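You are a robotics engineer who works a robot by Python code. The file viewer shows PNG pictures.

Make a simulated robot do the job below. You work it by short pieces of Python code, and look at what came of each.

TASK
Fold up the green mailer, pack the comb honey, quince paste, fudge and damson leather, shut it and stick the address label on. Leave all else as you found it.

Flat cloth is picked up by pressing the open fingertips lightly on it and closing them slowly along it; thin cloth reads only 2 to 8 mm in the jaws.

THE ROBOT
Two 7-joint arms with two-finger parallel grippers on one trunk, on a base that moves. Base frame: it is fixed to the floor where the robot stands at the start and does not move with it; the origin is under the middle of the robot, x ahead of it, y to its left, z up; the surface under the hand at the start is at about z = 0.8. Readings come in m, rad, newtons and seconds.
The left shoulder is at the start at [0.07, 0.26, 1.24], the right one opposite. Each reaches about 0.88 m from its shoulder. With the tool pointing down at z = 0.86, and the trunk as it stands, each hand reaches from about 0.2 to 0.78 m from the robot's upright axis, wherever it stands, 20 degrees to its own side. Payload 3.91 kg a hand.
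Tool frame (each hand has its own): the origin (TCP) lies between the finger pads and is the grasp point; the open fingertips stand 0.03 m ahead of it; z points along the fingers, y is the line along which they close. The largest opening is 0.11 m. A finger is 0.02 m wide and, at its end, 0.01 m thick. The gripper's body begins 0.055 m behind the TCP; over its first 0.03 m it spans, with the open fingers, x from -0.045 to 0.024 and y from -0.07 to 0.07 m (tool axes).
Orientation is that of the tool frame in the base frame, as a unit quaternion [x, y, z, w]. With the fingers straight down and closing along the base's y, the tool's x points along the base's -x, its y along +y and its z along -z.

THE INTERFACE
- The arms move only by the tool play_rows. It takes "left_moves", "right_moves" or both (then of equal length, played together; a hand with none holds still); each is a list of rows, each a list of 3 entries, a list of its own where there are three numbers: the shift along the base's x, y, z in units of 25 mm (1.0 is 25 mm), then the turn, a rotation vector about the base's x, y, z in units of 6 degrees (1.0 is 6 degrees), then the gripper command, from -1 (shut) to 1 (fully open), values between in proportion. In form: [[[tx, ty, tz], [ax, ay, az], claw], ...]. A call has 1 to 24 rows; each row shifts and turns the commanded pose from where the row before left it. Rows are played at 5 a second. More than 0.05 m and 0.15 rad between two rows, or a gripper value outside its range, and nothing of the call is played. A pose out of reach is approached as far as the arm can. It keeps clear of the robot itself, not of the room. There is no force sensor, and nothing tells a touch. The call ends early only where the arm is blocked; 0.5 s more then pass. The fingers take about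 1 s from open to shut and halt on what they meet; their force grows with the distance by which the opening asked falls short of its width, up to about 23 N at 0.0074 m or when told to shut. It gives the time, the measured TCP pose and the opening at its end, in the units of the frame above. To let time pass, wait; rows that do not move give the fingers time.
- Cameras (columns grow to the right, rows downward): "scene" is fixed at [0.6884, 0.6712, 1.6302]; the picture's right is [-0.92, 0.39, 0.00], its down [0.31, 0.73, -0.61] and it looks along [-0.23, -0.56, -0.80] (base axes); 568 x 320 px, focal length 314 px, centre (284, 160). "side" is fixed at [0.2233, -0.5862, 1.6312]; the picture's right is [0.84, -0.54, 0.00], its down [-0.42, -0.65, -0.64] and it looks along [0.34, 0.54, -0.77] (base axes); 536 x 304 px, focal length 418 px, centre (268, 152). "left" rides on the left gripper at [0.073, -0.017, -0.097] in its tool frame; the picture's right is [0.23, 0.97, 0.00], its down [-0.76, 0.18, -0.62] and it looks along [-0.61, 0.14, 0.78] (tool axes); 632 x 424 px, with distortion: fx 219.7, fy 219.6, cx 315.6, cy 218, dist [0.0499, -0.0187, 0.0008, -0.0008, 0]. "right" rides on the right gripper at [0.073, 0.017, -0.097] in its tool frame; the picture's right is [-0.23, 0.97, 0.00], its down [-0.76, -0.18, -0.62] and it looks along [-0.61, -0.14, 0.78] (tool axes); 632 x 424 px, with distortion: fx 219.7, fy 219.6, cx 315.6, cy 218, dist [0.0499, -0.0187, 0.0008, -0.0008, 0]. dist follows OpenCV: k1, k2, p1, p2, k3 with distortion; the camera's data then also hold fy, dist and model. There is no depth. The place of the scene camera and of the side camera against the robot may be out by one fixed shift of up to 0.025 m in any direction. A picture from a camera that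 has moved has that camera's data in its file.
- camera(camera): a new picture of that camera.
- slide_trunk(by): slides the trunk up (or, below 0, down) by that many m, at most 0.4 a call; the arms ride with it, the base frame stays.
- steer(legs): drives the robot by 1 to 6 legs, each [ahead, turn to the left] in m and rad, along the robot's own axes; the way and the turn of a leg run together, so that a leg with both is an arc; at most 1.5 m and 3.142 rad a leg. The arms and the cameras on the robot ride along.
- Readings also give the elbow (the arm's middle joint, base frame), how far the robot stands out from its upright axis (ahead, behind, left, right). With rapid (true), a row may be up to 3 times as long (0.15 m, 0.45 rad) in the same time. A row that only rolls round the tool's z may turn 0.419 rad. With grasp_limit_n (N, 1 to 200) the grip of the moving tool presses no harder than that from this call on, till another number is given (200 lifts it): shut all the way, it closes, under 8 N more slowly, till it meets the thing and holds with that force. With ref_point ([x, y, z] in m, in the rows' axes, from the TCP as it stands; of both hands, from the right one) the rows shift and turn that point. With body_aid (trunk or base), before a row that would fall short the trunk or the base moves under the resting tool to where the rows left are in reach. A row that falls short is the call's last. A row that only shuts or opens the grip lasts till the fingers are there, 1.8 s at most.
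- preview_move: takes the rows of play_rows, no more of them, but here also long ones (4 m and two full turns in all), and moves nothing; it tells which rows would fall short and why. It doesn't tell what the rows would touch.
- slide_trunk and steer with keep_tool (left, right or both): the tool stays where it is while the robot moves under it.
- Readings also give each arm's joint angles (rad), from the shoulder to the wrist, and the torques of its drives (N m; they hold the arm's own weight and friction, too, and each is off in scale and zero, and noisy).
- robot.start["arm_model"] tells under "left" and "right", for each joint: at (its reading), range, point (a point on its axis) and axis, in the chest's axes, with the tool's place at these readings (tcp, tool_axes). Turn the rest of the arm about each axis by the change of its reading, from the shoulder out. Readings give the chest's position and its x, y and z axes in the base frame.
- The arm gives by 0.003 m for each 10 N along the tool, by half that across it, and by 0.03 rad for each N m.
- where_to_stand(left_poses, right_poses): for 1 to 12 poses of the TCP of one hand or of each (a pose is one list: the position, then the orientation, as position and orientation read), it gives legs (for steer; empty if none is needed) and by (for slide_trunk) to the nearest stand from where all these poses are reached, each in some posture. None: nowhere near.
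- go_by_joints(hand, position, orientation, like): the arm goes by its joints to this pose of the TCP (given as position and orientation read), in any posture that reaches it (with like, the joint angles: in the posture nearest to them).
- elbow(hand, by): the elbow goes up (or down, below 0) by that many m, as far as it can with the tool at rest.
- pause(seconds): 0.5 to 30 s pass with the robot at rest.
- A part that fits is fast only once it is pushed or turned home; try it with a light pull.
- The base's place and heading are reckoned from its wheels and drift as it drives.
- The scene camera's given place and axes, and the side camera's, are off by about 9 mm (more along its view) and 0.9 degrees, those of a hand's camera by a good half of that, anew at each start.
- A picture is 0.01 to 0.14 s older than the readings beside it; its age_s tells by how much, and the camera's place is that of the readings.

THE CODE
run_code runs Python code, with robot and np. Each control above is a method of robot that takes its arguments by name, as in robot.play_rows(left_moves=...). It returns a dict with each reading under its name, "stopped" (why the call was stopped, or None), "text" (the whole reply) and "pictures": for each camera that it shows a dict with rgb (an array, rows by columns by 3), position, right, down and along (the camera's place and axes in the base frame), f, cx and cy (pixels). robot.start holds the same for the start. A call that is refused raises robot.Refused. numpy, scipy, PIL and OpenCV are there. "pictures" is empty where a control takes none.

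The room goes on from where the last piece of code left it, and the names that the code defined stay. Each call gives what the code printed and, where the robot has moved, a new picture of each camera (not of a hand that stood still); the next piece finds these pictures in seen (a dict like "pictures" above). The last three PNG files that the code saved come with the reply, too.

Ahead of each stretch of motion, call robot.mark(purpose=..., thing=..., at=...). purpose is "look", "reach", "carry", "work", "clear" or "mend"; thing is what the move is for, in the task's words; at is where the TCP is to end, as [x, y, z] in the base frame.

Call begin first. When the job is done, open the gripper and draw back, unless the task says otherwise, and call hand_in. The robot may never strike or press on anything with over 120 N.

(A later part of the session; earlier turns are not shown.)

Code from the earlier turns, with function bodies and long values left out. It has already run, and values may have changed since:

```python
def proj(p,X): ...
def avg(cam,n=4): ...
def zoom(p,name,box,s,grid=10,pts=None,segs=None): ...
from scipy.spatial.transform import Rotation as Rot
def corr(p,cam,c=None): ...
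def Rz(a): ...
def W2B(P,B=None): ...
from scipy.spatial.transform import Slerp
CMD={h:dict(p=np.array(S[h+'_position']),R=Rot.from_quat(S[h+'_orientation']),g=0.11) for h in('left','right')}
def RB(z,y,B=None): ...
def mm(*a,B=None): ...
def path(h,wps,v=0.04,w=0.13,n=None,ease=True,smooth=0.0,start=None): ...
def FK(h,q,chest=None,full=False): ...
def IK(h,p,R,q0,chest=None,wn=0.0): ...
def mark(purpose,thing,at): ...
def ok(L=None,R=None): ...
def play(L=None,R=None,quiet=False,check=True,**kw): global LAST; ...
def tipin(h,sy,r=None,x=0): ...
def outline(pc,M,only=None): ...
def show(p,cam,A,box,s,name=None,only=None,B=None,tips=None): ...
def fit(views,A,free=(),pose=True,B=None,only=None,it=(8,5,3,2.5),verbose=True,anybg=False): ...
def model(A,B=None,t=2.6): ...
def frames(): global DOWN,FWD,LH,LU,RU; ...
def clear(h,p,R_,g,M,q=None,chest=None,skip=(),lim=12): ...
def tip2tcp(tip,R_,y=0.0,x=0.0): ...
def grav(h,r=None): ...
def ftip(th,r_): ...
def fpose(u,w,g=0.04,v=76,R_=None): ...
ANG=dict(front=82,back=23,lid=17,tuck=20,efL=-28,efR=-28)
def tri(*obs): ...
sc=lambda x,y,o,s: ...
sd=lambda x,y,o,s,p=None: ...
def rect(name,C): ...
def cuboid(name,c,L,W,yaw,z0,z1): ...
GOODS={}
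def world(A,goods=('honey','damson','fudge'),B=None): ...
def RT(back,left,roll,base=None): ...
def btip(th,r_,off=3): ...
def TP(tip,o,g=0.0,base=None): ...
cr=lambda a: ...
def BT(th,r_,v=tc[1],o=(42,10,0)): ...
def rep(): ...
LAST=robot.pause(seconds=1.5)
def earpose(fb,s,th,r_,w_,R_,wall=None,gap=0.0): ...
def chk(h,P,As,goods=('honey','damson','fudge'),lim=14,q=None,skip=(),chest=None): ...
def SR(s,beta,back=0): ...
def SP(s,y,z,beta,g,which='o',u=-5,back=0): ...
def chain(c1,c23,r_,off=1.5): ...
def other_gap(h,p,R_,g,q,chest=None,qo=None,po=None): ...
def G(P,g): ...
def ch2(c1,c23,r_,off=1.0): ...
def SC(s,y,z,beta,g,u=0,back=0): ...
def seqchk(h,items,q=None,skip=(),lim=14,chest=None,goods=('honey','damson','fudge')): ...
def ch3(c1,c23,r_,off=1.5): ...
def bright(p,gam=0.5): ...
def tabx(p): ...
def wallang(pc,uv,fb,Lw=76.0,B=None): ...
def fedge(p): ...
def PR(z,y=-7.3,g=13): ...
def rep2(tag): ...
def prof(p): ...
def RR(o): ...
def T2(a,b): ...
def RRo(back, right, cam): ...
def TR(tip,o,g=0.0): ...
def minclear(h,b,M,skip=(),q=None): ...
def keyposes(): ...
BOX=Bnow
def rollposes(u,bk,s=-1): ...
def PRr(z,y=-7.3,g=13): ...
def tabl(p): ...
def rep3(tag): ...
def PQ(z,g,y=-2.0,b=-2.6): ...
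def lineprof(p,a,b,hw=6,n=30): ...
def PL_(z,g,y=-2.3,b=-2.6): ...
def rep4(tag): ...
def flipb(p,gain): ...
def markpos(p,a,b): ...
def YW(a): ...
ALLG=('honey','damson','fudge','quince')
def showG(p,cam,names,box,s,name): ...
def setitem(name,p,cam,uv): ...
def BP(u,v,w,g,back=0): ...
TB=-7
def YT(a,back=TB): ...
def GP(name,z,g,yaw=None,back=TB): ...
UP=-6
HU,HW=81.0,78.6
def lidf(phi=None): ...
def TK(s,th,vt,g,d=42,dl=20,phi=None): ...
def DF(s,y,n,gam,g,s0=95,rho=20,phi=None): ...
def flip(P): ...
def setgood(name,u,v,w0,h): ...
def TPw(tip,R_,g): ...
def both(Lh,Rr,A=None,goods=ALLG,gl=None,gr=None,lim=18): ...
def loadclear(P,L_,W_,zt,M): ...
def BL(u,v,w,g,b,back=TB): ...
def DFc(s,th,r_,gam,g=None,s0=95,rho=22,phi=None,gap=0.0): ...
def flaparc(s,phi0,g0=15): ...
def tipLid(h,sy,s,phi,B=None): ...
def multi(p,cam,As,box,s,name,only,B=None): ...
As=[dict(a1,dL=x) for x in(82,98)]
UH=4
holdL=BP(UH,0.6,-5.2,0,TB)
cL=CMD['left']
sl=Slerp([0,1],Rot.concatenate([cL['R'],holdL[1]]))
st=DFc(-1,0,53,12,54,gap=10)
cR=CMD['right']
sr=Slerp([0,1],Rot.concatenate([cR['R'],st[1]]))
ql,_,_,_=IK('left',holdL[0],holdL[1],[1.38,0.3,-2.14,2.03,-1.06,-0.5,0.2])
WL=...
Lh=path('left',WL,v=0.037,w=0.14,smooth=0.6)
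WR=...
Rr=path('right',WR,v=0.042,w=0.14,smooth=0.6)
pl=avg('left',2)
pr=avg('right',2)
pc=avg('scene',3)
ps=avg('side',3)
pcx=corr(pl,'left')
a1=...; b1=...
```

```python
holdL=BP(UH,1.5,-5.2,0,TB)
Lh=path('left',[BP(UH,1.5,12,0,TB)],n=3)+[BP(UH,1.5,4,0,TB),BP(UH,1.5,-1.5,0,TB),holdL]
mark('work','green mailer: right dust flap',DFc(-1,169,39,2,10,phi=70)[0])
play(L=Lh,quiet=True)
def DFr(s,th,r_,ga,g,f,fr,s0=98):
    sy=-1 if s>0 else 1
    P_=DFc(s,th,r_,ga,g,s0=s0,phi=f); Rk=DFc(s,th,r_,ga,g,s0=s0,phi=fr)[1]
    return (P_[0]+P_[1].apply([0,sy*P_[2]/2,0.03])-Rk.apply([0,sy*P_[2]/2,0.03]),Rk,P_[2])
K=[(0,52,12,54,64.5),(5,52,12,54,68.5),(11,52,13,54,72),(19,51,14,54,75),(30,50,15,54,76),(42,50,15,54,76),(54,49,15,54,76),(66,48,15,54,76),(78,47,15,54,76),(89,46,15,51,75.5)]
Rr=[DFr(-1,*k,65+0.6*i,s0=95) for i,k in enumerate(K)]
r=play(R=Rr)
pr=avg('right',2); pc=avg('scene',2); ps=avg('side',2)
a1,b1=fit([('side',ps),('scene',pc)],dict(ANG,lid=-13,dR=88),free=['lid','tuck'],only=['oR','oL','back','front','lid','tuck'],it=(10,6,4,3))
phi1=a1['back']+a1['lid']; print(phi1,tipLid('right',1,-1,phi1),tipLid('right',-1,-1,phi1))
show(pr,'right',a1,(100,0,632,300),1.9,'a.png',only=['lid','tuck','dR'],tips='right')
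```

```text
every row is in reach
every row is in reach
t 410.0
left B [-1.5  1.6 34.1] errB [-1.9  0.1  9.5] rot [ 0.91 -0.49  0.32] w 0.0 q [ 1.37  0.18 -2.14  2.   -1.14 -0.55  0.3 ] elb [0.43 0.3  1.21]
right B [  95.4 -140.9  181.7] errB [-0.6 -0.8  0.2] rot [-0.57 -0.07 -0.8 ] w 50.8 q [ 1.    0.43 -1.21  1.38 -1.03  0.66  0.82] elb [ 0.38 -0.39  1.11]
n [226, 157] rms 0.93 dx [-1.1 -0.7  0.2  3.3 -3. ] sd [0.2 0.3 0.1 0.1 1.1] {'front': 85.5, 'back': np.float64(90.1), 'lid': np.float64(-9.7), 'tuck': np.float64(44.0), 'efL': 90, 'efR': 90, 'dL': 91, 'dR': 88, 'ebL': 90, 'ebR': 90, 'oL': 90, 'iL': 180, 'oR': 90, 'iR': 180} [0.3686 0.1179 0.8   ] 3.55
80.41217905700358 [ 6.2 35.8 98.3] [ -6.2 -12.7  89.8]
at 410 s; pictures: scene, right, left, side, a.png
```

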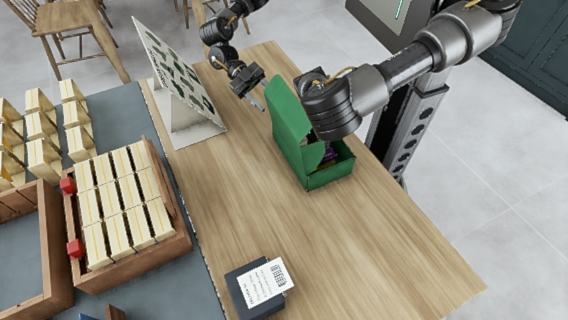

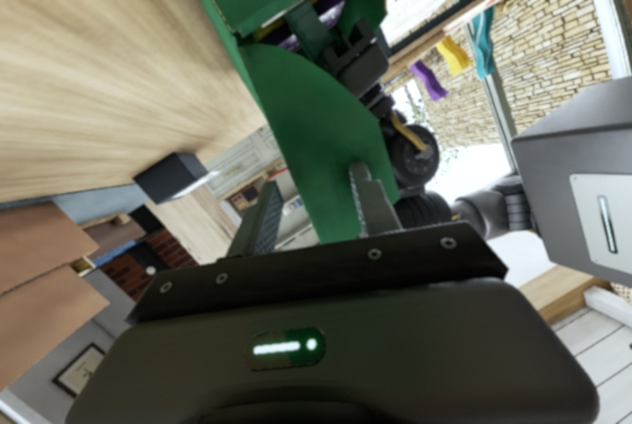

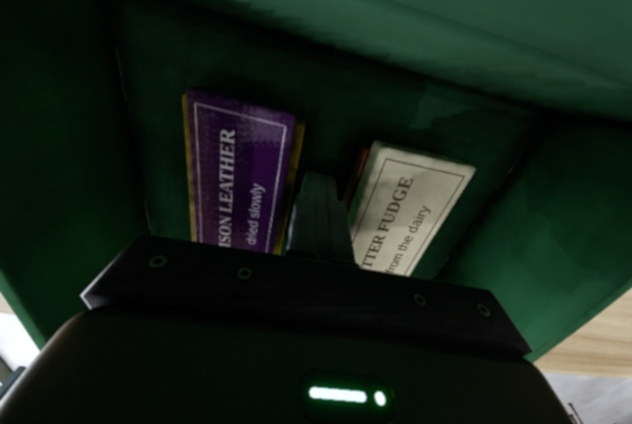

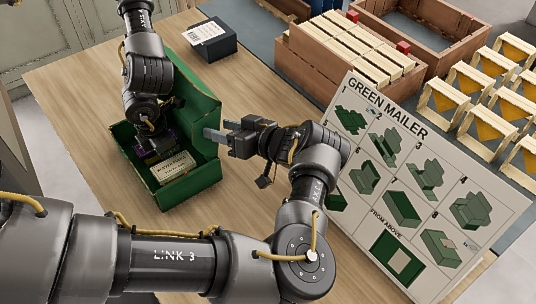

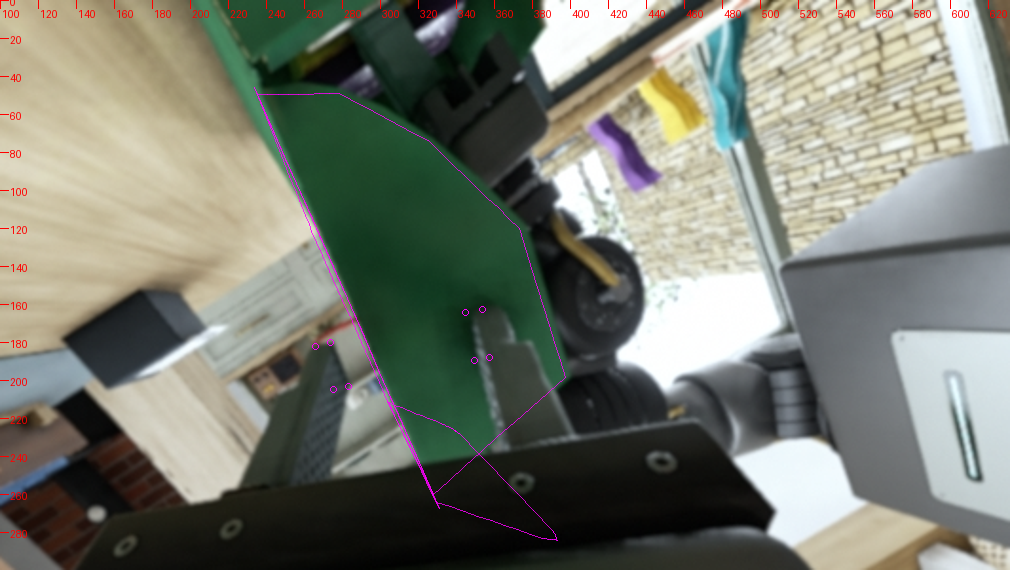

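```python
K=[(100,37,14,42,79),(113,37,13,38,77.5),(126,37,11,33,76),(138,37,9,28,74.5),(149,38,7,22.5,73),(158,38,5,18,72),(165,39,3,13,71),(169,39,2,10,71)]
Rr=[DFr(-1,*k,71,s0=98) for k in K]
for k in K[1:5]: print([c for c in clear('left',*holdL,world(dict(ANG,dR=k[0],lid=k[4]-90.1),()),LAST['left_joint angles'],lim=25) if c[2]=='dR'])
r=play(R=Rr+[Rr[-1]]*8)
K=[(158,40,2,27,70),(143,41,2,38,69),(126,43,2,48,68),(108,44,2,54,67),(90,45,2,54,66),(70,47,2,54,65)]
R2=[G(Rr[-1],17)]+[DFr(-1,*k,71,s0=98) for k in K]
mark('clear','green mailer: right dust flap',R2[-1][0])
r=play(R=R2+[R2[-1]])
pr=avg('right',2); pc=avg('scene',6); ps=avg('side',6)
a1,b1=fit([('side',ps),('scene',pc)],dict(ANG,dR=92),free=['lid','tuck'],only=['oR','oL','back','front','lid','tuck'],it=(10,6,4,3))
As=[dict(a1,dR=x) for x in(82,98)]
multi(ps,'side',As,(180,90,250,170),11,'a.png',['dR'],b1)
multi(pr,'right',As,(230,20,430,260),4,'b.png',['dR'],b1)
```

```text
[]
[]
[]
[]
every row is in reach
t 413.3
left B [-1.6  1.7 34.1] errB [-1.9  0.2  9.5] rot [ 0.8  -0.48  0.31] w 0.0 q [ 1.37  0.18 -2.14  2.   -1.14 -0.55  0.3 ] elb [0.43 0.3  1.21]
right B [ 113.1 -107.2  183.5] errB [-0.5 -1.5  0.6] rot [-0.09 -0.15 -0.88] w 9.8 q [ 0.91  0.42 -1.1   1.52 -0.91  0.35  1.02] elb [ 0.36 -0.39  1.09]
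every row is in reach
t 416.2
left B [-1.6  1.7 34.1] errB [-1.9  0.2  9.5] rot [ 0.8  -0.48  0.31] w 0.0 q [ 1.37  0.18 -2.14  2.   -1.14 -0.55  0.3 ] elb [0.43 0.3  1.21]
right B [ 121.2 -160.4  183.5] errB [ 2.3  1.6 -1.2] rot [-0.54 -0.12 -0.69] w 53.6 q [ 0.92  0.51 -1.09  1.5  -0.96  0.45  0.98] elb [ 0.35 -0.42  1.1 ]
n [194, 179] rms 0.96 dx [-0.2 -0.1  0.3 -2.4  5.6] sd [0.2 0.3 0.1 0.1 0.5] {'front': 85.5, 'back': np.float64(90.1), 'lid': np.float64(-27.9), 'tuck': np.float64(52.6), 'efL': 90, 'efR': 90, 'dL': 91, 'dR': 92, 'ebL': 90, 'ebR': 90, 'oL': 90, 'iL': 180, 'oR': 90, 'iR': 180} [0.3695 0.1186 0.8   ] 3.55
at 416 s; pictures: scene, right, side, a.png, b.png
```

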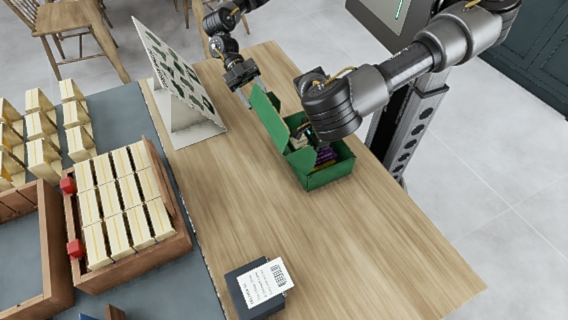

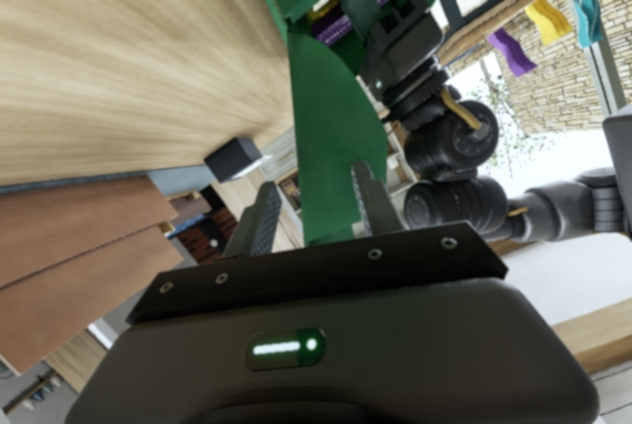

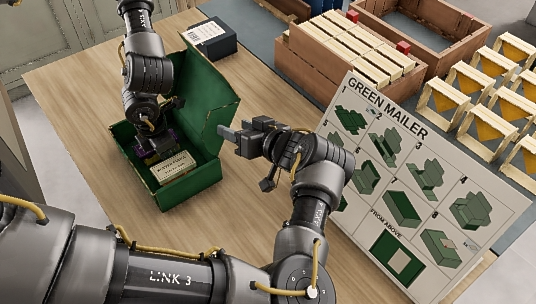

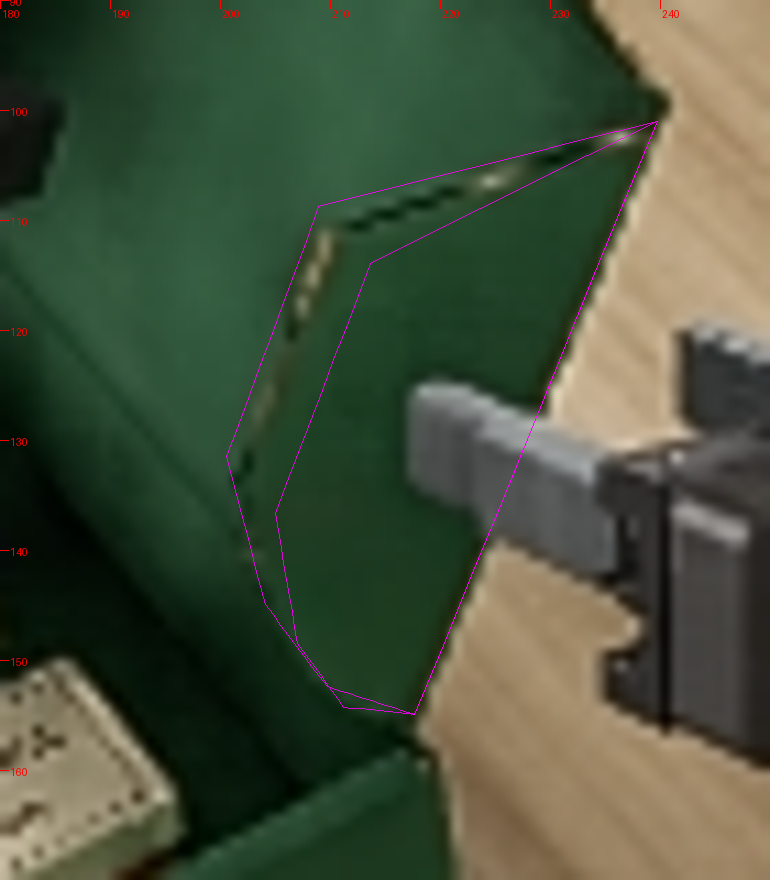

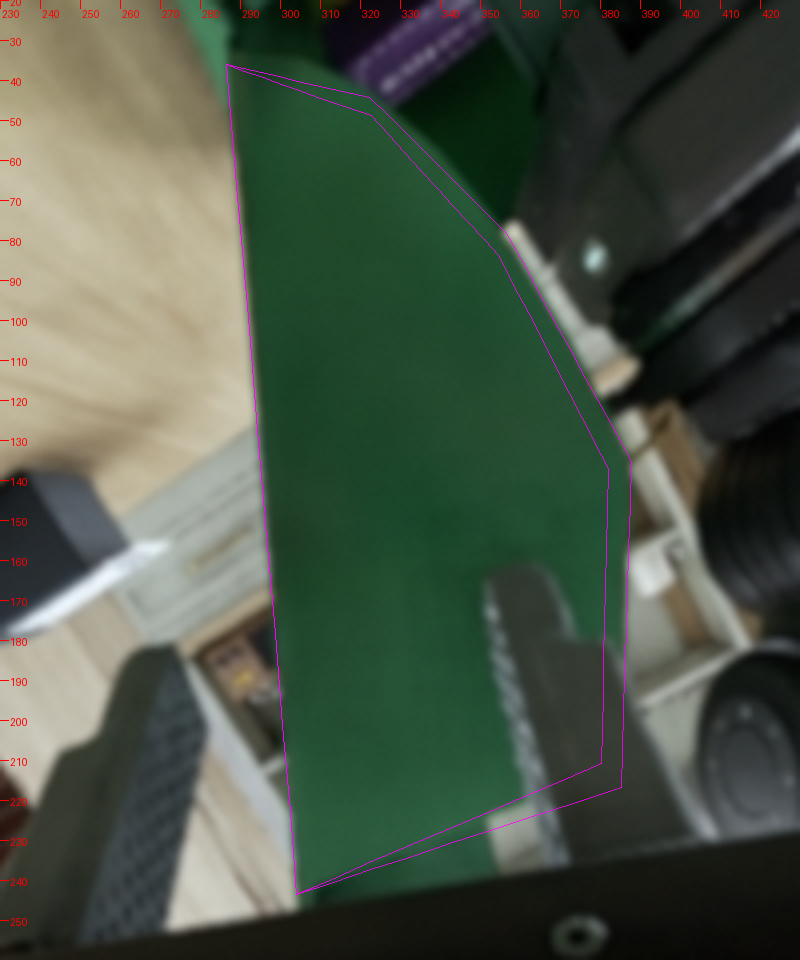

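```python
BOX.update(b1); frames(); ANG.update(lid=-27.9,tuck=51,dR=93)
def dirv(a): a=np.radians(a); return np.array([np.cos(a),np.sin(a)])
def outn(a): a=np.radians(a); return np.array([np.sin(a),-np.cos(a)])
HH=np.array([HU,HW])
def CG(phi,th,psi=None,g=None,a=60,d=42,v=-40,gap=0.0):
    """corner grip with the right hand: front finger on the tuck at d, rear finger on the lid at a (if psi is None)"""
    C=HH+159*dirv(phi); Bc=C+d*dirv(phi+th)+(1.5+gap)*outn(phi+th); Ac=C-a*dirv(phi)+1.5*outn(phi)
    if psi is None:
        e=Ac-Bc; g=np.linalg.norm(e); psi=np.degrees(np.arctan2(e[1],e[0]))+90
    c=dirv(psi-90)
    no=outn(phi+th); k=min(0,(-7*c)@no); wgt=1/(1+np.exp(((-7*c)@no)/0.7))
    Bp=Bc+wgt*7*c+no*(wgt*(-7*c)@no-k)
    tip=Bp+c*g/2; z=-dirv(psi)
    R_=RB((z[0],0,z[1]),(-c[0],0,-c[1]))
    return (tip2tcp(mm(tip[0],v,tip[1]),R_),R_,g/1000),psi,g
print((CG(130,100)[0][1].apply([1,0,0])@Rz(BOX['a'])).round(2))
KC=[(62.2,51,78,66),(72,54,78,66),(84,59,77,66),(96,65,75,66),(106,72,73,66),(113,81,72,66),(119,90,72,63),(125,97,None,None),(133,101,None,None),(142,102,None,None),(150,102,None,None),(155,102,None,None),(160,101,None,None)]
for v in(-40,):
    q=LAST['right_joint angles']
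    for f,t,ps_,g in KC:
        P_,ps2,g2=CG(f,t,ps_,g,v=v); q,e,m,el=IK('right',P_[0],P_[1],q)
        print(f,t,round(ps2,1),round(g2,1),(W2B(P_[0])*1000).round(),q.round(2),round(e*1000,1),round(m,2),clear('right',*P_,world(dict(ANG,lid=f-90.1,tuck=t),()),q,lim=20))
print({k:v for k,v in LAST.items() if 'stand' in k or 'out' in k or 'ahead' in k})
```

```text
[-0. -1. -0.]
62.2 51 78 66 [185. -40. 279.] [ 1.95 -0.4  -2.4   0.97 -0.81  1.    1.51] 12.9 0.0 [(1, 'f+', 'tuck')]
72 54 78 66 [152. -40. 286.] [ 1.95 -0.4  -2.26  1.01 -1.03  0.93  1.42] 1.2 0.0 [(1, 'f+', 'tuck')]
84 59 77 66 [111. -40. 284.] [ 1.95 -0.32 -2.1   1.21 -1.09  0.78  1.5 ] 0.2 0.08 [(1, 'f+', 'tuck')]
96 65 75 66 [ 69. -40. 271.] [ 1.93 -0.27 -2.02  1.38 -1.08  0.7   1.63] 0.1 0.13 [(1, 'f+', 'tuck')]
106 72 73 66 [ 36. -40. 253.] [ 1.88 -0.25 -1.98  1.49 -1.07  0.63  1.71] 0.1 0.15 [(0, 'f+', 'tuck'), (16, 'f-', 'lid')]
113 81 72 66 [ 18. -40. 235.] [ 1.83 -0.24 -1.96  1.53 -1.07  0.58  1.75] 0.1 0.16 [(0, 'f+', 'tuck'), (8, 'f-', 'lid')]
119 90 72 63 [  6. -40. 217.] [ 1.78 -0.24 -1.95  1.57 -1.07  0.52  1.77] 0.1 0.16 [(0, 'f-', 'lid'), (1, 'f+', 'tuck')]
125 97 72.6 71.1 [  0. -40. 200.] [ 1.74 -0.24 -1.95  1.57 -1.09  0.46  1.78] 0.1 0.16 [(1, 'f+', 'tuck'), (1, 'f-', 'lid')]
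133 101 81.8 68.6 [-15. -40. 187.] [ 1.72 -0.25 -1.92  1.72 -1.12  0.22  1.91] 0.1 0.15 [(1, 'f-', 'lid'), (1, 'f+', 'tuck')]
142 102 91.1 68.0 [-31. -40. 170.] [ 1.69 -0.3  -1.92  1.84 -1.18 -0.01  2.06] 0.1 0.11 [(1, 'f-', 'lid'), (1, 'f+', 'tuck')]
150 102 99.1 68.0 [-42. -40. 154.] [ 1.65 -0.36 -1.95  1.91 -1.26 -0.19  2.19] 0.3 0.04 [(1, 'f-', 'lid'), (1, 'f+', 'tuck')]
155 102 104.1 68.0 [-48. -40. 143.] [ 1.59 -0.4  -1.96  1.93 -1.35 -0.31  2.28] 0.6 0.0 [(1, 'f-', 'lid'), (1, 'f+', 'tuck')]
160 101 108.8 68.6 [-54. -40. 131.] [ 1.49 -0.4  -1.95  1.94 -1.47 -0.43  2.32] 6.9 0.0 [(1, 'f-', 'lid'), (1, 'f+', 'tuck'), (12, 'f+', 'front')]
{"right joints allow a turn about the tool's z of": [2.269, -4.712], 'stands out': [0.596, 0.284, 0.377, 0.504]}
at 416 s; pictures: none, as the robot has not moved
```

```python
KC=[(62.2,51,88,66),(72,54,86,66),(84,59,82,66),(96,65,78,66),(106,72,75,66),(113,81,73,66),(119,90,72,63),(125,97,None,None),(133,101,None,None),(142,102,None,None),(150,102,None,None),(155,102,None,None),(160,101,None,None)]
for v in(-82,):
    q=LAST['right_joint angles']
    for f,t,ps_,g in KC:
        P_,ps2,g2=CG(f,t,ps_,g,v=v,a=64); q,e,m,el=IK('right',P_[0],P_[1],q)
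        print(f,t,round(ps2,1),round(g2,1),(W2B(P_[0])*1000).round(),q.round(2),round(e*1000,1),round(m,2),clear('right',*P_,world(dict(ANG,lid=f-90.1,tuck=t),()),q,lim=20))
# label poses: hand pointing along yaw, pitched down, jaws closing vertically, camera up/down is impossible (camera is along x) -> camera left/right
def LR(yaw,pitch,camleft=True):
    z=np.array([1.,0,0]); x=np.array([0,1.,0])*(1 if camleft else -1)
    return Rot.from_rotvec([0,0,np.radians(yaw)])*Rot.from_rotvec([0,np.radians(pitch),0])*Rot.from_matrix(np.stack([x,np.cross(z,x),z],1))
seeds=[LAST['left_joint angles'],[0.3,0.5,-0.3,1.9,0,0,0],[0,0.3,0,2.0,0,0,1.5],[0,0.3,0,2.0,0,0,-1.5]]
def bestIK(h,p,R_,chest=None):
    return max((IK(h,p,R_,s_,chest) for s_ in seeds),key=lambda o:o[2]-50*o[1])
for cl in(True,False):
    for yw in(0,-25,-50):
        Rp=LR(4.4+yw,0,cl); o=bestIK('left',tip2tcp([0.616,0.468,0.876],Rp),Rp); print('camleft',cl,'yaw',yw,'pick',o[0].round(2),round(o[1]*1000),round(o[2],2),o[3].round(2))
        for dx in(0,0.07,0.14):
            Rq=LR(3.5,9,cl)*LR(0,0,cl).inv()*LR(yw,0,cl); pt=mm(-38,-19,96)+[dx,0,0]; o=bestIK('left',tip2tcp(pt,Rq),Rq)
            print('    dx',dx,o[0].round(2),round(o[1]*1000),round(o[2],2),'elb',o[3].round(2),'wrist',FK('left',o[0],None,True)[2][4].round(2))
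```

```text
62.2 51 88 66 [181. -82. 287.] [ 1.94 -0.25 -2.13  1.15 -1.11  0.62  1.38] 0.1 0.15 [(1, 'f+', 'tuck')]
72 54 86 66 [149. -82. 292.] [ 1.98 -0.21 -2.09  1.31 -1.08  0.61  1.48] 0.1 0.19 [(1, 'f+', 'tuck')]
84 59 82 66 [109. -82. 287.] [ 1.98 -0.18 -2.06  1.44 -1.06  0.61  1.59] 0.1 0.22 [(1, 'f+', 'tuck')]
96 65 78 66 [ 69. -82. 273.] [ 1.96 -0.16 -2.02  1.56 -1.03  0.6   1.68] 0.1 0.25 [(1, 'f+', 'tuck')]
106 72 75 66 [ 36. -82. 255.] [ 1.91 -0.14 -2.    1.65 -1.02  0.56  1.75] 0.0 0.26 [(0, 'f+', 'tuck'), (17, 'f-', 'lid')]
113 81 73 66 [ 18. -82. 235.] [ 1.86 -0.14 -1.99  1.68 -1.02  0.53  1.78] 0.0 0.26 [(0, 'f+', 'tuck'), (9, 'f-', 'lid')]
119 90 72 63 [  6. -82. 217.] [ 1.81 -0.14 -1.99  1.7  -1.03  0.49  1.79] 0.0 0.26 [(0, 'f-', 'lid'), (1, 'f+', 'tuck')]
125 97 70.7 74.3 [  3. -82. 198.] [ 1.76 -0.14 -2.    1.67 -1.03  0.47  1.77] 0.0 0.26 [(1, 'f+', 'tuck'), (1, 'f-', 'lid')]
133 101 79.8 71.8 [-13. -82. 185.] [ 1.75 -0.15 -1.98  1.82 -1.05  0.23  1.9 ] 0.0 0.25 [(1, 'f-', 'lid'), (1, 'f+', 'tuck'), (20, 'f+', 'lid')]
142 102 89.1 71.1 [-28. -82. 169.] [ 1.72 -0.2  -1.98  1.94 -1.11 -0.    2.04] 0.1 0.21 [(1, 'f-', 'lid'), (1, 'f+', 'tuck'), (19, 'f+', 'lid')]
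150 102 97.1 71.1 [-40. -82. 153.] [ 1.68 -0.26 -2.    2.02 -1.18 -0.2   2.18] 0.1 0.14 [(1, 'f-', 'lid'), (1, 'f+', 'tuck'), (19, 'f+', 'lid')]
155 102 102.1 71.1 [-46. -82. 142.] [ 1.65 -0.32 -2.03  2.05 -1.24 -0.31  2.28] 0.2 0.09 [(1, 'f-', 'lid'), (1, 'f+', 'tuck'), (19, 'f+', 'lid')]
160 101 106.8 71.8 [-51. -82. 131.] [ 1.61 -0.37 -2.07  2.07 -1.31 -0.41  2.39] 0.4 0.03 [(1, 'f-', 'lid'), (1, 'f+', 'tuck'), (12, 'f+', 'front'), (20, 'f+', 'lid')]
camleft True yaw 0 pick [ 0.04  0.6  -0.36  1.38  0.41  0.1  -0.9 ] 0 1.0 [0.11 0.46 0.98]
    dx 0 [-0.53  0.08 -0.93  2.04  0.93  0.09 -1.86] 0 0.47 elb [-0.11  0.26  0.96] wrist [0.04 0.08 0.95]
    dx 0.07 [-0.36  0.05 -0.88  1.99  0.93 -0.05 -1.84] 0 0.45 elb [-0.05  0.25  0.94] wrist [0.11 0.08 0.94]
    dx 0.14 [-0.17  0.04 -0.85  1.89  0.93 -0.18 -1.77] 0 0.44 elb [0.02 0.25 0.92] wrist [0.18 0.08 0.93]
camleft True yaw -25 pick [ 0.14  0.75 -0.38  1.14  0.03  0.57 -0.81] 0 1.11 [0.14 0.51 1.02]
    dx 0 [-0.37  0.49 -1.04  2.15  0.74 -0.07 -1.56] 0 0.36 elb [-0.04  0.42  0.97] wrist [0.06 0.21 0.93]
    dx 0.07 [-0.2   0.47 -0.99  2.09  0.67 -0.19 -1.45] 0 0.43 elb [0.01 0.41 0.95] wrist [0.13 0.21 0.92]
    dx 0.14 [-0.03  0.47 -0.98  1.98  0.62 -0.28 -1.32] 0 0.53 elb [0.08 0.41 0.95] wrist [0.2  0.21 0.92]
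camleft True yaw -50 pick [ 0.6   0.75 -0.94  0.49  0.    1.28 -0.66] 0 0.45 [0.25 0.5  1.06]
    dx 0 [ 0.05  0.84 -1.4   2.11  0.6   0.04 -1.13] 0 0.4 elb [0.09 0.52 1.02] wrist [0.13 0.31 0.93]
    dx 0.07 [ 0.22  0.82 -1.39  2.01  0.53 -0.01 -0.97] 0 0.5 elb [0.14 0.52 1.03] wrist [0.2  0.31 0.93]
    dx 0.14 [ 0.41  0.78 -1.43  1.88  0.49 -0.01 -0.81] 0 0.63 elb [0.19 0.5  1.03] wrist [0.27 0.31 0.93]
camleft False yaw 0 pick [-0.    0.48 -0.12  1.4   0.19  0.14  2.08] 0 0.88 [0.1  0.43 0.96]
    dx 0 [-0.53  0.08 -0.93  2.04  0.93  0.09  1.28] 0 0.47 elb [-0.11  0.26  0.96] wrist [0.04 0.08 0.95]
    dx 0.07 [-0.36  0.05 -0.88  1.99  0.93 -0.05  1.31] 0 0.45 elb [-0.05  0.25  0.94] wrist [0.11 0.08 0.94]
    dx 0.14 [-0.17  0.04 -0.85  1.89  0.93 -0.18  1.37] 0 0.44 elb [0.02 0.25 0.92] wrist [0.18 0.08 0.93]
camleft False yaw -25 pick [ 0.12  0.62 -0.01  1.11 -0.41  0.54  2.01] 0 0.99 [0.14 0.48 0.99]
    dx 0 [-0.37  0.49 -1.04  2.15  0.74 -0.07  1.59] 0 0.36 elb [-0.04  0.42  0.97] wrist [0.06 0.21 0.93]
    dx 0.07 [-0.21  0.47 -0.99  2.09  0.67 -0.19  1.69] 0 0.43 elb [0.01 0.41 0.95] wrist [0.13 0.21 0.92]
    dx 0.14 [-0.07  0.44 -0.9   1.98  0.55 -0.27  1.81] 0 0.53 elb [0.06 0.4  0.94] wrist [0.2  0.21 0.92]
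camleft False yaw -50 pick [ 0.61  0.75 -0.91  0.48 -0.13  1.29  2.37] 0 0.44 [0.25 0.5  1.07]
    dx 0 [-0.2   0.78 -1.    2.11  0.32  0.05  1.96] 0 0.4 elb [0.03 0.51 1.01] wrist [0.13 0.31 0.93]
    dx 0.07 [-0.22  0.59 -0.59  2.02 -0.09  0.02  2.02] 0 0.49 elb [0.02 0.46 0.98] wrist [0.2  0.31 0.93]
    dx 0.14 [-0.09  0.49 -0.47  1.89 -0.28  0.01  2.06] 0 0.63 elb [0.07 0.42 0.96] wrist [0.27 0.31 0.93]
at 416 s; pictures: none, as the robot has not moved
```

```python
VC=-83
stC=CG(62.2,51,88,70,v=VC,gap=10)[0]
cR=CMD['right']; sr=Slerp([0,1],Rot.concatenate([cR['R'],stC[1]])); print(np.degrees((stC[1]*cR['R'].inv()).magnitude()))
WR=[TPw((128,-150,190),sr(0.12),56),TPw((170,-155,255),sr(0.6),66),CG(62.2,51,88,70,v=-128,gap=14)[0],stC]
Rr=path('right',WR,v=0.026,w=0.12,smooth=0.6)
YL=-25
Rp=LR(4.4+YL,0,True); preL=(tip2tcp(np.array([0.612,0.470,0.878])-Rp.apply([0,0,0.065]),Rp),Rp,0.04)
cL=CMD['left']; sl=Slerp([0,1],Rot.concatenate([cL['R'],Rp])); print(np.degrees((Rp*cL['R'].inv()).magnitude()))
WL=[BP(UH,1.5,50,0,TB),BP(-14,5,100,0,TB),TPw((-48,105,135),sl(0.13),0),(np.array([0.355,0.39,0.945]),sl(0.5),0.02),(np.array([0.45,0.50,0.90]),sl(0.88),0.04),preL]
Lh=path('left',WL,v=0.04,w=0.135,smooth=0.6); print(len(Lh),len(Rr))
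Rr=[(cR['p'],cR['R'],cR['g'])]*3+Rr
both(Lh,Rr,lim=20); print(ok(Lh,Rr))
```

```text
70.19607638254807
104.0772193483414
19 13
0 0.38 0.96 0 gap 114 L [(7, 'f+', 'Xfudge2'), (7, 'f+', 'Xfudge'), (8, 'f-', 'Xhoney'), (8, 'f-', 'Xhoney0')] R [(19, 'f-', 'dR'), (19, 'f-', 'lid')]
1 0.37 0.96 0 gap 105 L [] R [(19, 'f-', 'dR'), (19, 'f-', 'lid')]
2 0.25 0.96 0 gap 113 L [] R [(19, 'f-', 'dR'), (19, 'f-', 'lid')]
3 0.11 0.94 0 gap 149 L [] R []
4 0.0 0.88 2 gap 200 L [] R []
5 0.0 0.83 24 gap 244 L [] R []
6 0.0 0.77 27 gap 280 L [] R []
7 0.0 0.71 14 gap 315 L [] R []
8 0.02 0.66 0 gap 353 L [] R []
9 0.11 0.6 0 gap 387 L [] R []
10 0.22 0.55 0 gap 412 L [] R []
11 0.34 0.45 0 gap 425 L [] R []
12 0.46 0.33 0 gap 434 L [] R [(19, 'f+', 'tuck')]
13 0.6 0.22 0 gap 434 L [] R [(14, 'f+', 'tuck')]
14 0.74 0.16 0 gap 418 L [] R [(12, 'f+', 'tuck')]
15 0.88 0.13 0 gap 410 L [] R [(11, 'f+', 'tuck')]
16 0.97 0.13 0 gap 410 L [] R [(11, 'f+', 'tuck')]
17 1.05 0.13 0 gap 406 L [] R [(11, 'f+', 'tuck')]
18 1.1 0.13 0 gap 403 L [(9, 'J6', 'table'), (15, 'body', 'table')] R [(11, 'f+', 'tuck')]
left hand would fall short: row 5, 6, 7, 8 (row 5: joint 3, 4 at its end (1 is at the shoulder); short by 0.006 m and 0.017 rad; another posture of the arm reaches the last pose; with body_aid the robot looks for a place from which the rows are in reach)
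False
at 416 s; pictures: scene, side
```

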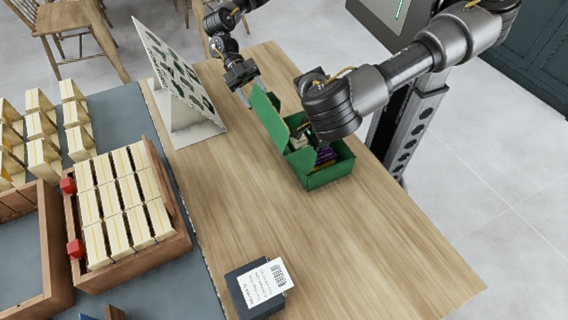

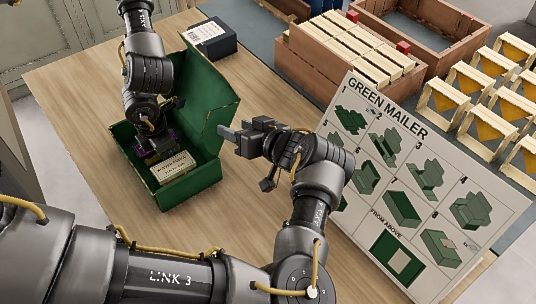

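```python
WL=[BP(UH,1.5,50,0,TB),BP(-6,6,100,0,-4),TPw((-18,100,125),YT(18,0),0),TPw((10,245,130),YT(48,0),20)]
Lh=path('left',WL,v=0.036,w=0.135,smooth=0.6); print(len(Lh),len(Rr))
both(Lh,Rr,lim=20)
mark('reach','green mailer: lid',stC[0])
r=play(L=Lh,R=Rr)
pl=avg('left',2); pr=avg('right',2); pc=avg('scene',3); ps=avg('side',3)
a1,b1=fit([('side',ps),('scene',pc)],ANG,free=['lid','tuck'],only=['oR','oL','back','front','lid','tuck'],it=(6,4,3))
show(pr,'right',a1,(0,0,632,300),1.6,'b.png',only=['lid','tuck','dR','front','oR'],tips='right',B=b1)
multi(pc,'scene',[dict(a1,dL=x) for x in(82,98)],(270,120,340,190),12,'a.png',['dL'],b1)
```

```text
11 16
0 0.38 0.96 0 gap 114 L [(6, 'f-', 'Xhoney'), (6, 'f-', 'Xhoney0'), (7, 'f+', 'Xfudge2'), (7, 'f+', 'Xfudge')] R [(19, 'f-', 'dR'), (19, 'f-', 'lid')]
1 0.37 0.96 0 gap 104 L [(18, 'f+', 'Xfudge'), (18, 'f+', 'Xfudge2'), (19, 'f-', 'Xdamson'), (19, 'f-', 'Xdamson0')] R [(19, 'f-', 'dR'), (19, 'f-', 'lid')]
2 0.31 0.96 0 gap 104 L [] R [(19, 'f-', 'dR'), (19, 'f-', 'lid')]
3 0.24 0.94 0 gap 126 L [] R []
4 0.18 0.88 0 gap 167 L [(12, 'cam', 'dL')] R []
5 0.14 0.83 0 gap 202 L [(17, 'cam', 'dL')] R []
6 0.12 0.77 0 gap 237 L [] R []
7 0.13 0.71 0 gap 270 L [] R []
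8 0.16 0.66 0 gap 299 L [] R []
9 0.2 0.6 0 gap 326 L [] R []
10 0.23 0.55 0 gap 331 L [] R []
11 0.23 0.45 0 gap 316 L [] R []
12 0.23 0.33 0 gap 302 L [] R [(19, 'f+', 'tuck')]
13 0.23 0.22 0 gap 285 L [] R [(14, 'f+', 'tuck')]
14 0.23 0.16 0 gap 263 L [] R [(12, 'f+', 'tuck')]
15 0.23 0.13 0 gap 251 L [] R [(11, 'f+', 'tuck')]
every row is in reach
t 420.5
left B [ 10.  244.5 160.3] errB [-0.  -0.5  0.3] rot [0.46 0.41 0.16] w 20.0 q [ 1.74  0.99 -2.15  2.28 -1.18 -0.21  0.49] elb [0.3  0.56 1.32]
right B [192.1 -82.4 291.1] errB [-0.1  0.6  0.2] rot [ 0.04 -0.54 -0.23] w 69.4 q [ 1.9  -0.26 -2.06  1.06 -1.22  0.58  1.27] elb [ 0.41 -0.14  1.4 ]
n [215, 188] rms 1.01 dx [ 0.  -0.3  0.1  0.1  1.4] sd [0.2 0.3 0.1 0.1 0.5] {'front': 85.5, 'back': np.float64(90.1), 'lid': np.float64(-27.8), 'tuck': np.float64(52.4), 'efL': 90, 'efR': 90, 'dL': 91, 'dR': 93, 'ebL': 90, 'ebR': 90, 'oL': 90, 'iL': 180, 'oR': 90, 'iR': 180} [0.3695 0.1183 0.8   ] 3.61
at 421 s; pictures: scene, right, left, side, b.png, a.png
```

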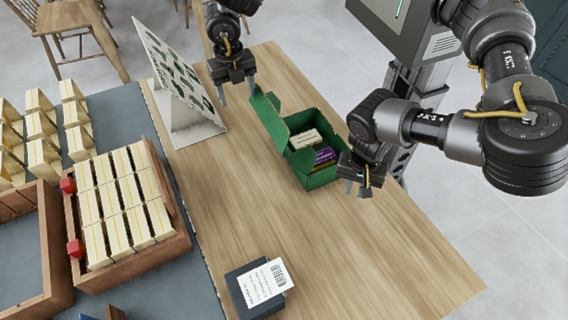

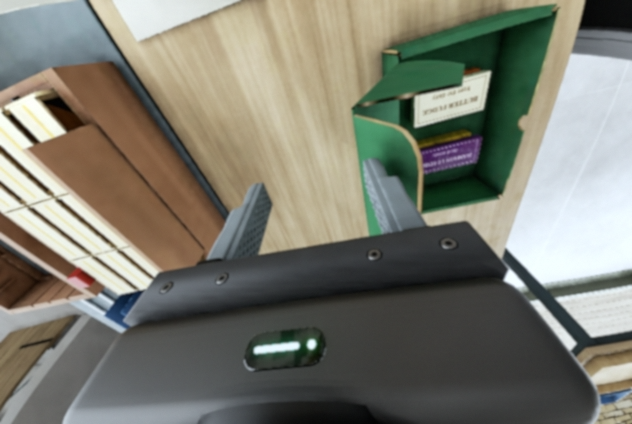

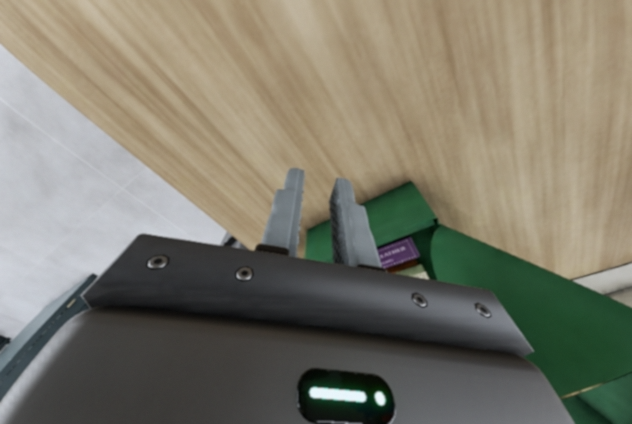

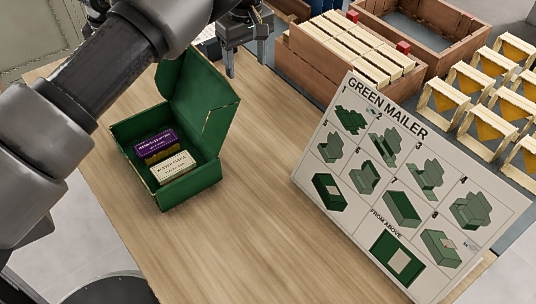

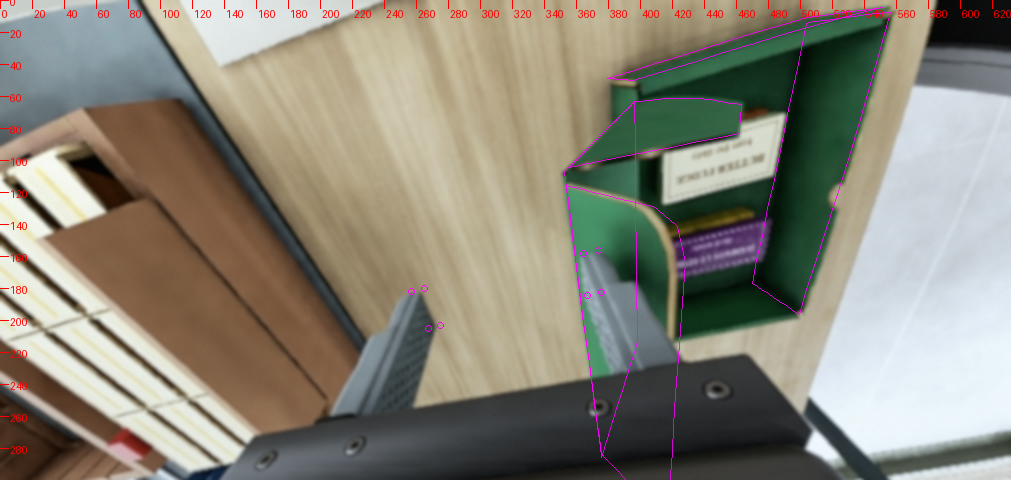

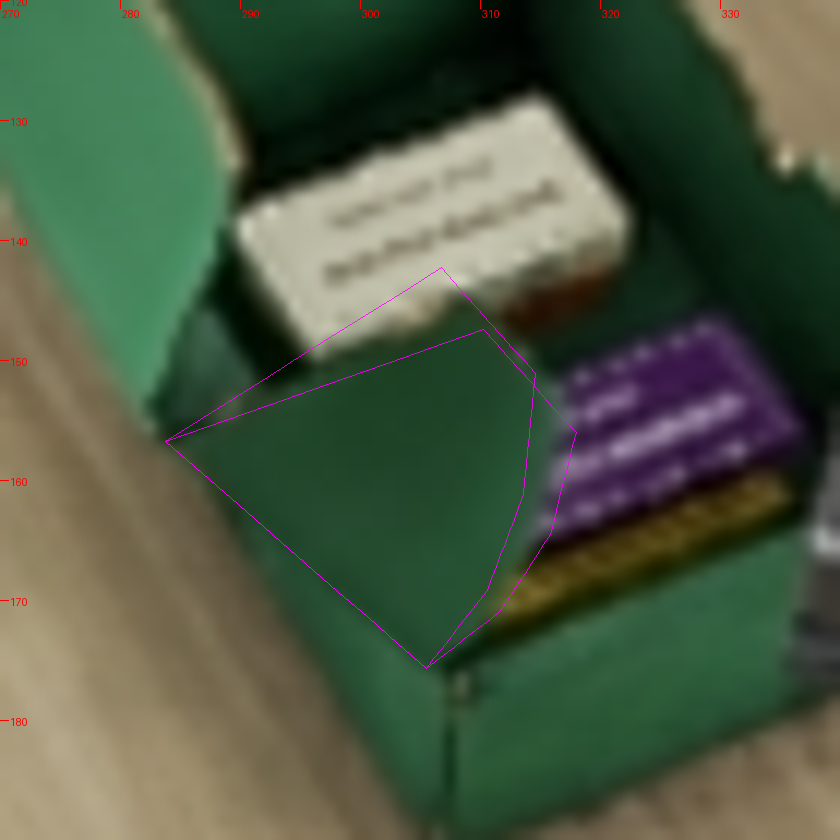

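```python
BOX.update(b1); frames()
KC1=[(62.2,49,88,70),(72,52,86,70),(84,57,82,70),(96,63,78,70),(106,71,75,70),(113,80,72,70)]
W=[CG(f,t,ps_,g,v=VC,d=44)[0] for f,t,ps_,g in KC1]
Rr=path('right',W,v=0.017,w=0.08,smooth=0.4); print(len(Rr))
mark('work','green mailer: lid',CG(160,101,v=VC,a=72)[0][0])
r=play(R=Rr)
def look(A,free=('lid','tuck'),it=(10,6,4,3)):
    global pl,pr,pc,ps
    pr=avg('right',2); pc=avg('scene',3); ps=avg('side',3)
    a1,b1=fit([('side',ps),('scene',pc)],A,free=list(free),only=['oR','oL','back','front','lid','tuck'],it=it)
    show(pr,'right',a1,(200,0,632,300),2.3,'a.png',only=['lid','tuck','dR','front','oR'],tips='right',B=b1)
    show(pc,'scene',a1,(250,70,380,200),6,'b.png',B=b1,only=['lid','tuck','dL','front','oL'])
    show(ps,'side',a1,(90,50,250,230),4.5,'c.png',B=b1,only=['lid','tuck','dR','front','oR'])
    return a1,b1
a1,b1=look(dict(ANG,lid=23,tuck=80))
```

```text
13
every row is in reach
t 423.6
left B [  9.8 245.1 160.5] errB [-0.4 -0.2  0.5] rot [0.46 0.41 0.16] w 20.0 q [ 1.74  0.99 -2.15  2.29 -1.18 -0.2   0.49] elb [0.3  0.56 1.32]
right B [ 19.9 -82.3 234.3] errB [1.7 0.7 0.1] rot [-0.29 -0.41 -0.2 ] w 70.2 q [ 1.77 -0.12 -1.88  1.64 -1.18  0.48  1.71] elb [ 0.44 -0.19  1.36]
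n [180, 108] rms 0.82 dx [-2.  -0.2  0.2  4.6 -3.7] sd [0.2 0.3 0.1 0.5 2. ] {'front': 85.5, 'back': np.float64(90.1), 'lid': np.float64(27.6), 'tuck': np.float64(76.3), 'efL': 90, 'efR': 90, 'dL': 91, 'dR': 93, 'ebL': 90, 'ebR': 90, 'oL': 90, 'iL': 180, 'oR': 90, 'iR': 180} [0.3675 0.118  0.8   ] 3.84
at 424 s; pictures: scene, right, side, a.png, b.png, c.png
```

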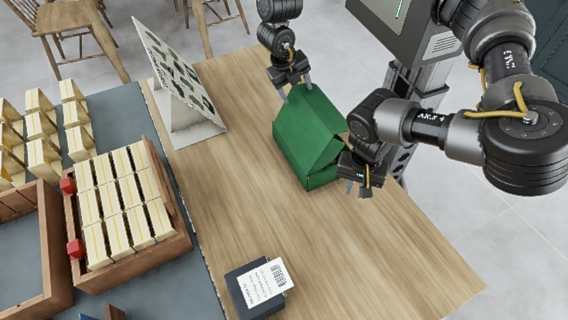

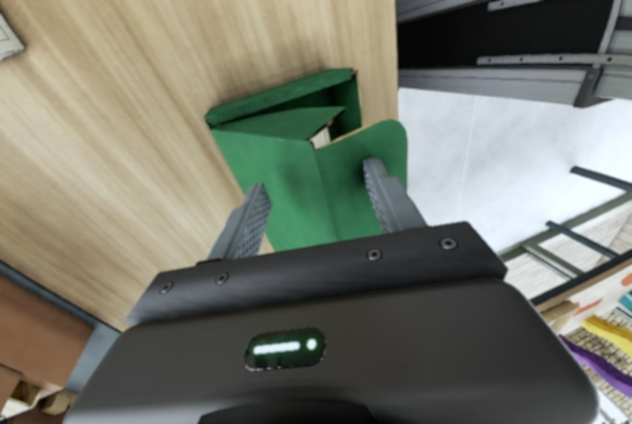

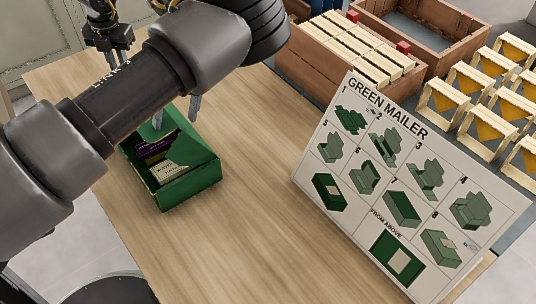

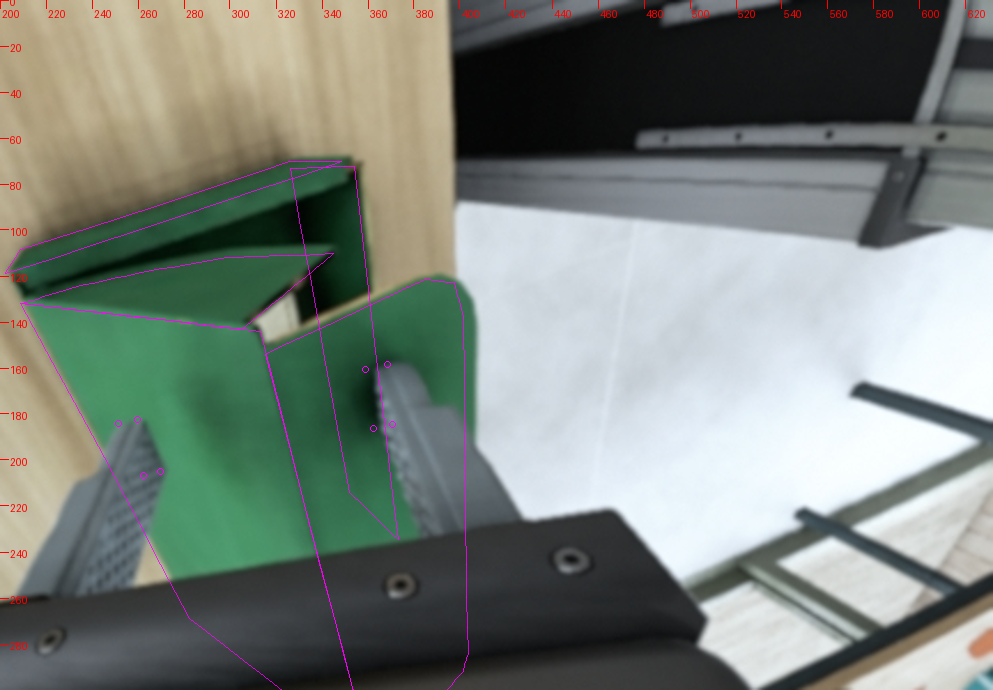

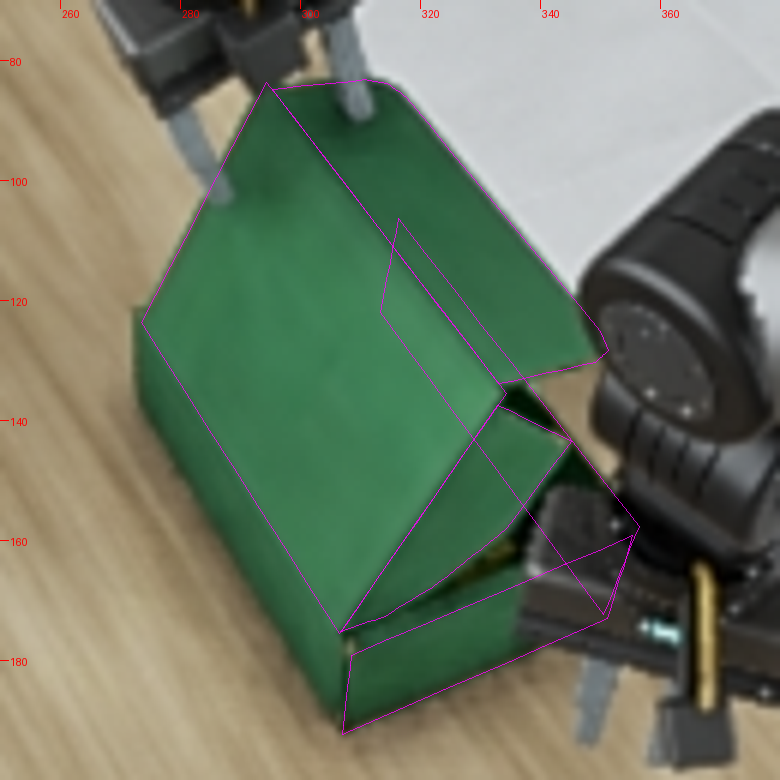

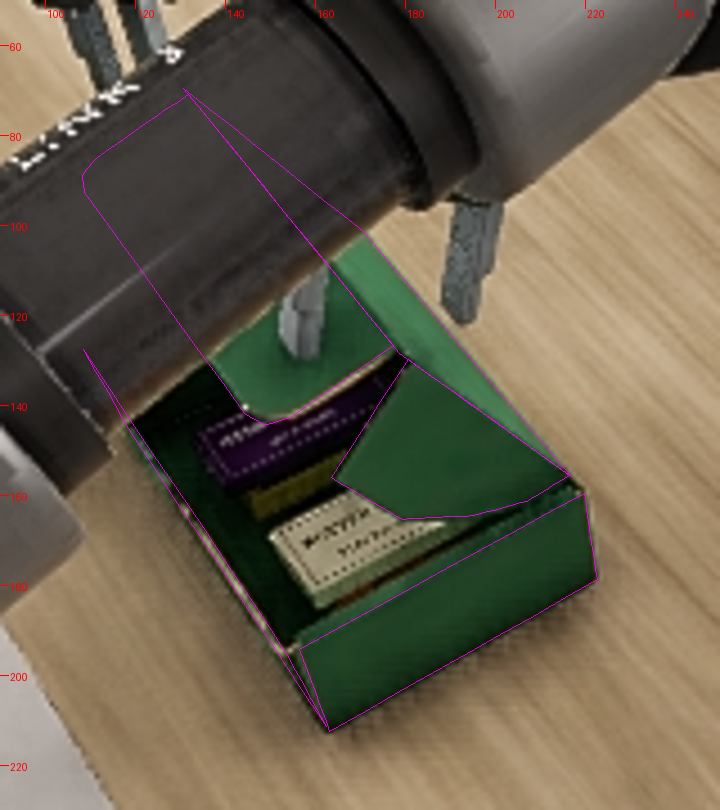

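```python
BOX.update({'c':(BOX['c']+b1['c'])/2,'a':b1['a']}); frames()
tb=tipin('right',1)[[0,2]]; C=HH+159*dirv(117.5); print('d now',np.linalg.norm(tb-C),np.degrees(np.arctan2(*(tb-C)[::-1]))%360-117.5)
D0=float(np.clip(np.linalg.norm(tb-C),31,40)); A0=58
KC2=[(119,83,72,66),(121.5,91,72,62.5),(125,98,72,62.5),(130,102,None,None),(137,103,None,None),(144,103,None,None),(150.5,103,None,None)]
W=[]
for f,t,ps_,g in KC2:
    P_,ps2,g2=CG(f,t,ps_,g,v=VC,d=D0,a=A0); W.append(P_); print(f,t,round(ps2,1),round(g2,1))
gc=W[-1][2]-0.001; W=[W[0]]+[(p_,R_,gc) for p_,R_,g in W[1:]]
Rr=path('right',W,v=0.009,w=0.06,smooth=0.4); print(len(Rr))
Rr=[(p_,R_,0.066 if i<1 else gc) for i,(p_,R_,g) in enumerate(Rr)]
r=play(R=Rr)
a1,b1=look(dict(ANG,lid=60,tuck=103))
```

```text
d now 29.682391658166456 68.9345136663949
119 83 72 66
121.5 91 72 62.5
125 98 72 62.5
130 102 71.2 62.0
137 103 78.4 61.5
144 103 85.4 61.5
150.5 103 91.9 61.5
12
every row is in reach
t 426.5
left B [ 12.4 244.9 160.6] errB [ 0.2 -0.5  0.6] rot [0.46 0.41 0.16] w 20.0 q [ 1.74  0.99 -2.15  2.28 -1.18 -0.21  0.49] elb [0.3  0.56 1.32]
right B [-37.6 -83.3 157.5] errB [ 0.3 -0.3 -1.1] rot [-0.08 -0.53 -0.2 ] w 60.6 q [ 1.67 -0.22 -1.97  1.99 -1.17 -0.12  2.11] elb [ 0.43 -0.15  1.32]
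n [114, 153] rms 0.92 dx [ 8.5  1.6  4.2  2.2 10.8] sd [0.3 0.3 0.2 1.1 2.7] {'front': 85.5, 'back': np.float64(90.1), 'lid': np.float64(62.2), 'tuck': np.float64(113.8), 'efL': 90, 'efR': 90, 'dL': 91, 'dR': 93, 'ebL': 90, 'ebR': 90, 'oL': 90, 'iL': 180, 'oR': 90, 'iR': 180} [0.3769 0.1202 0.8   ] 8.01
at 426 s; pictures: scene, right, side, a.png, b.png, c.png
```

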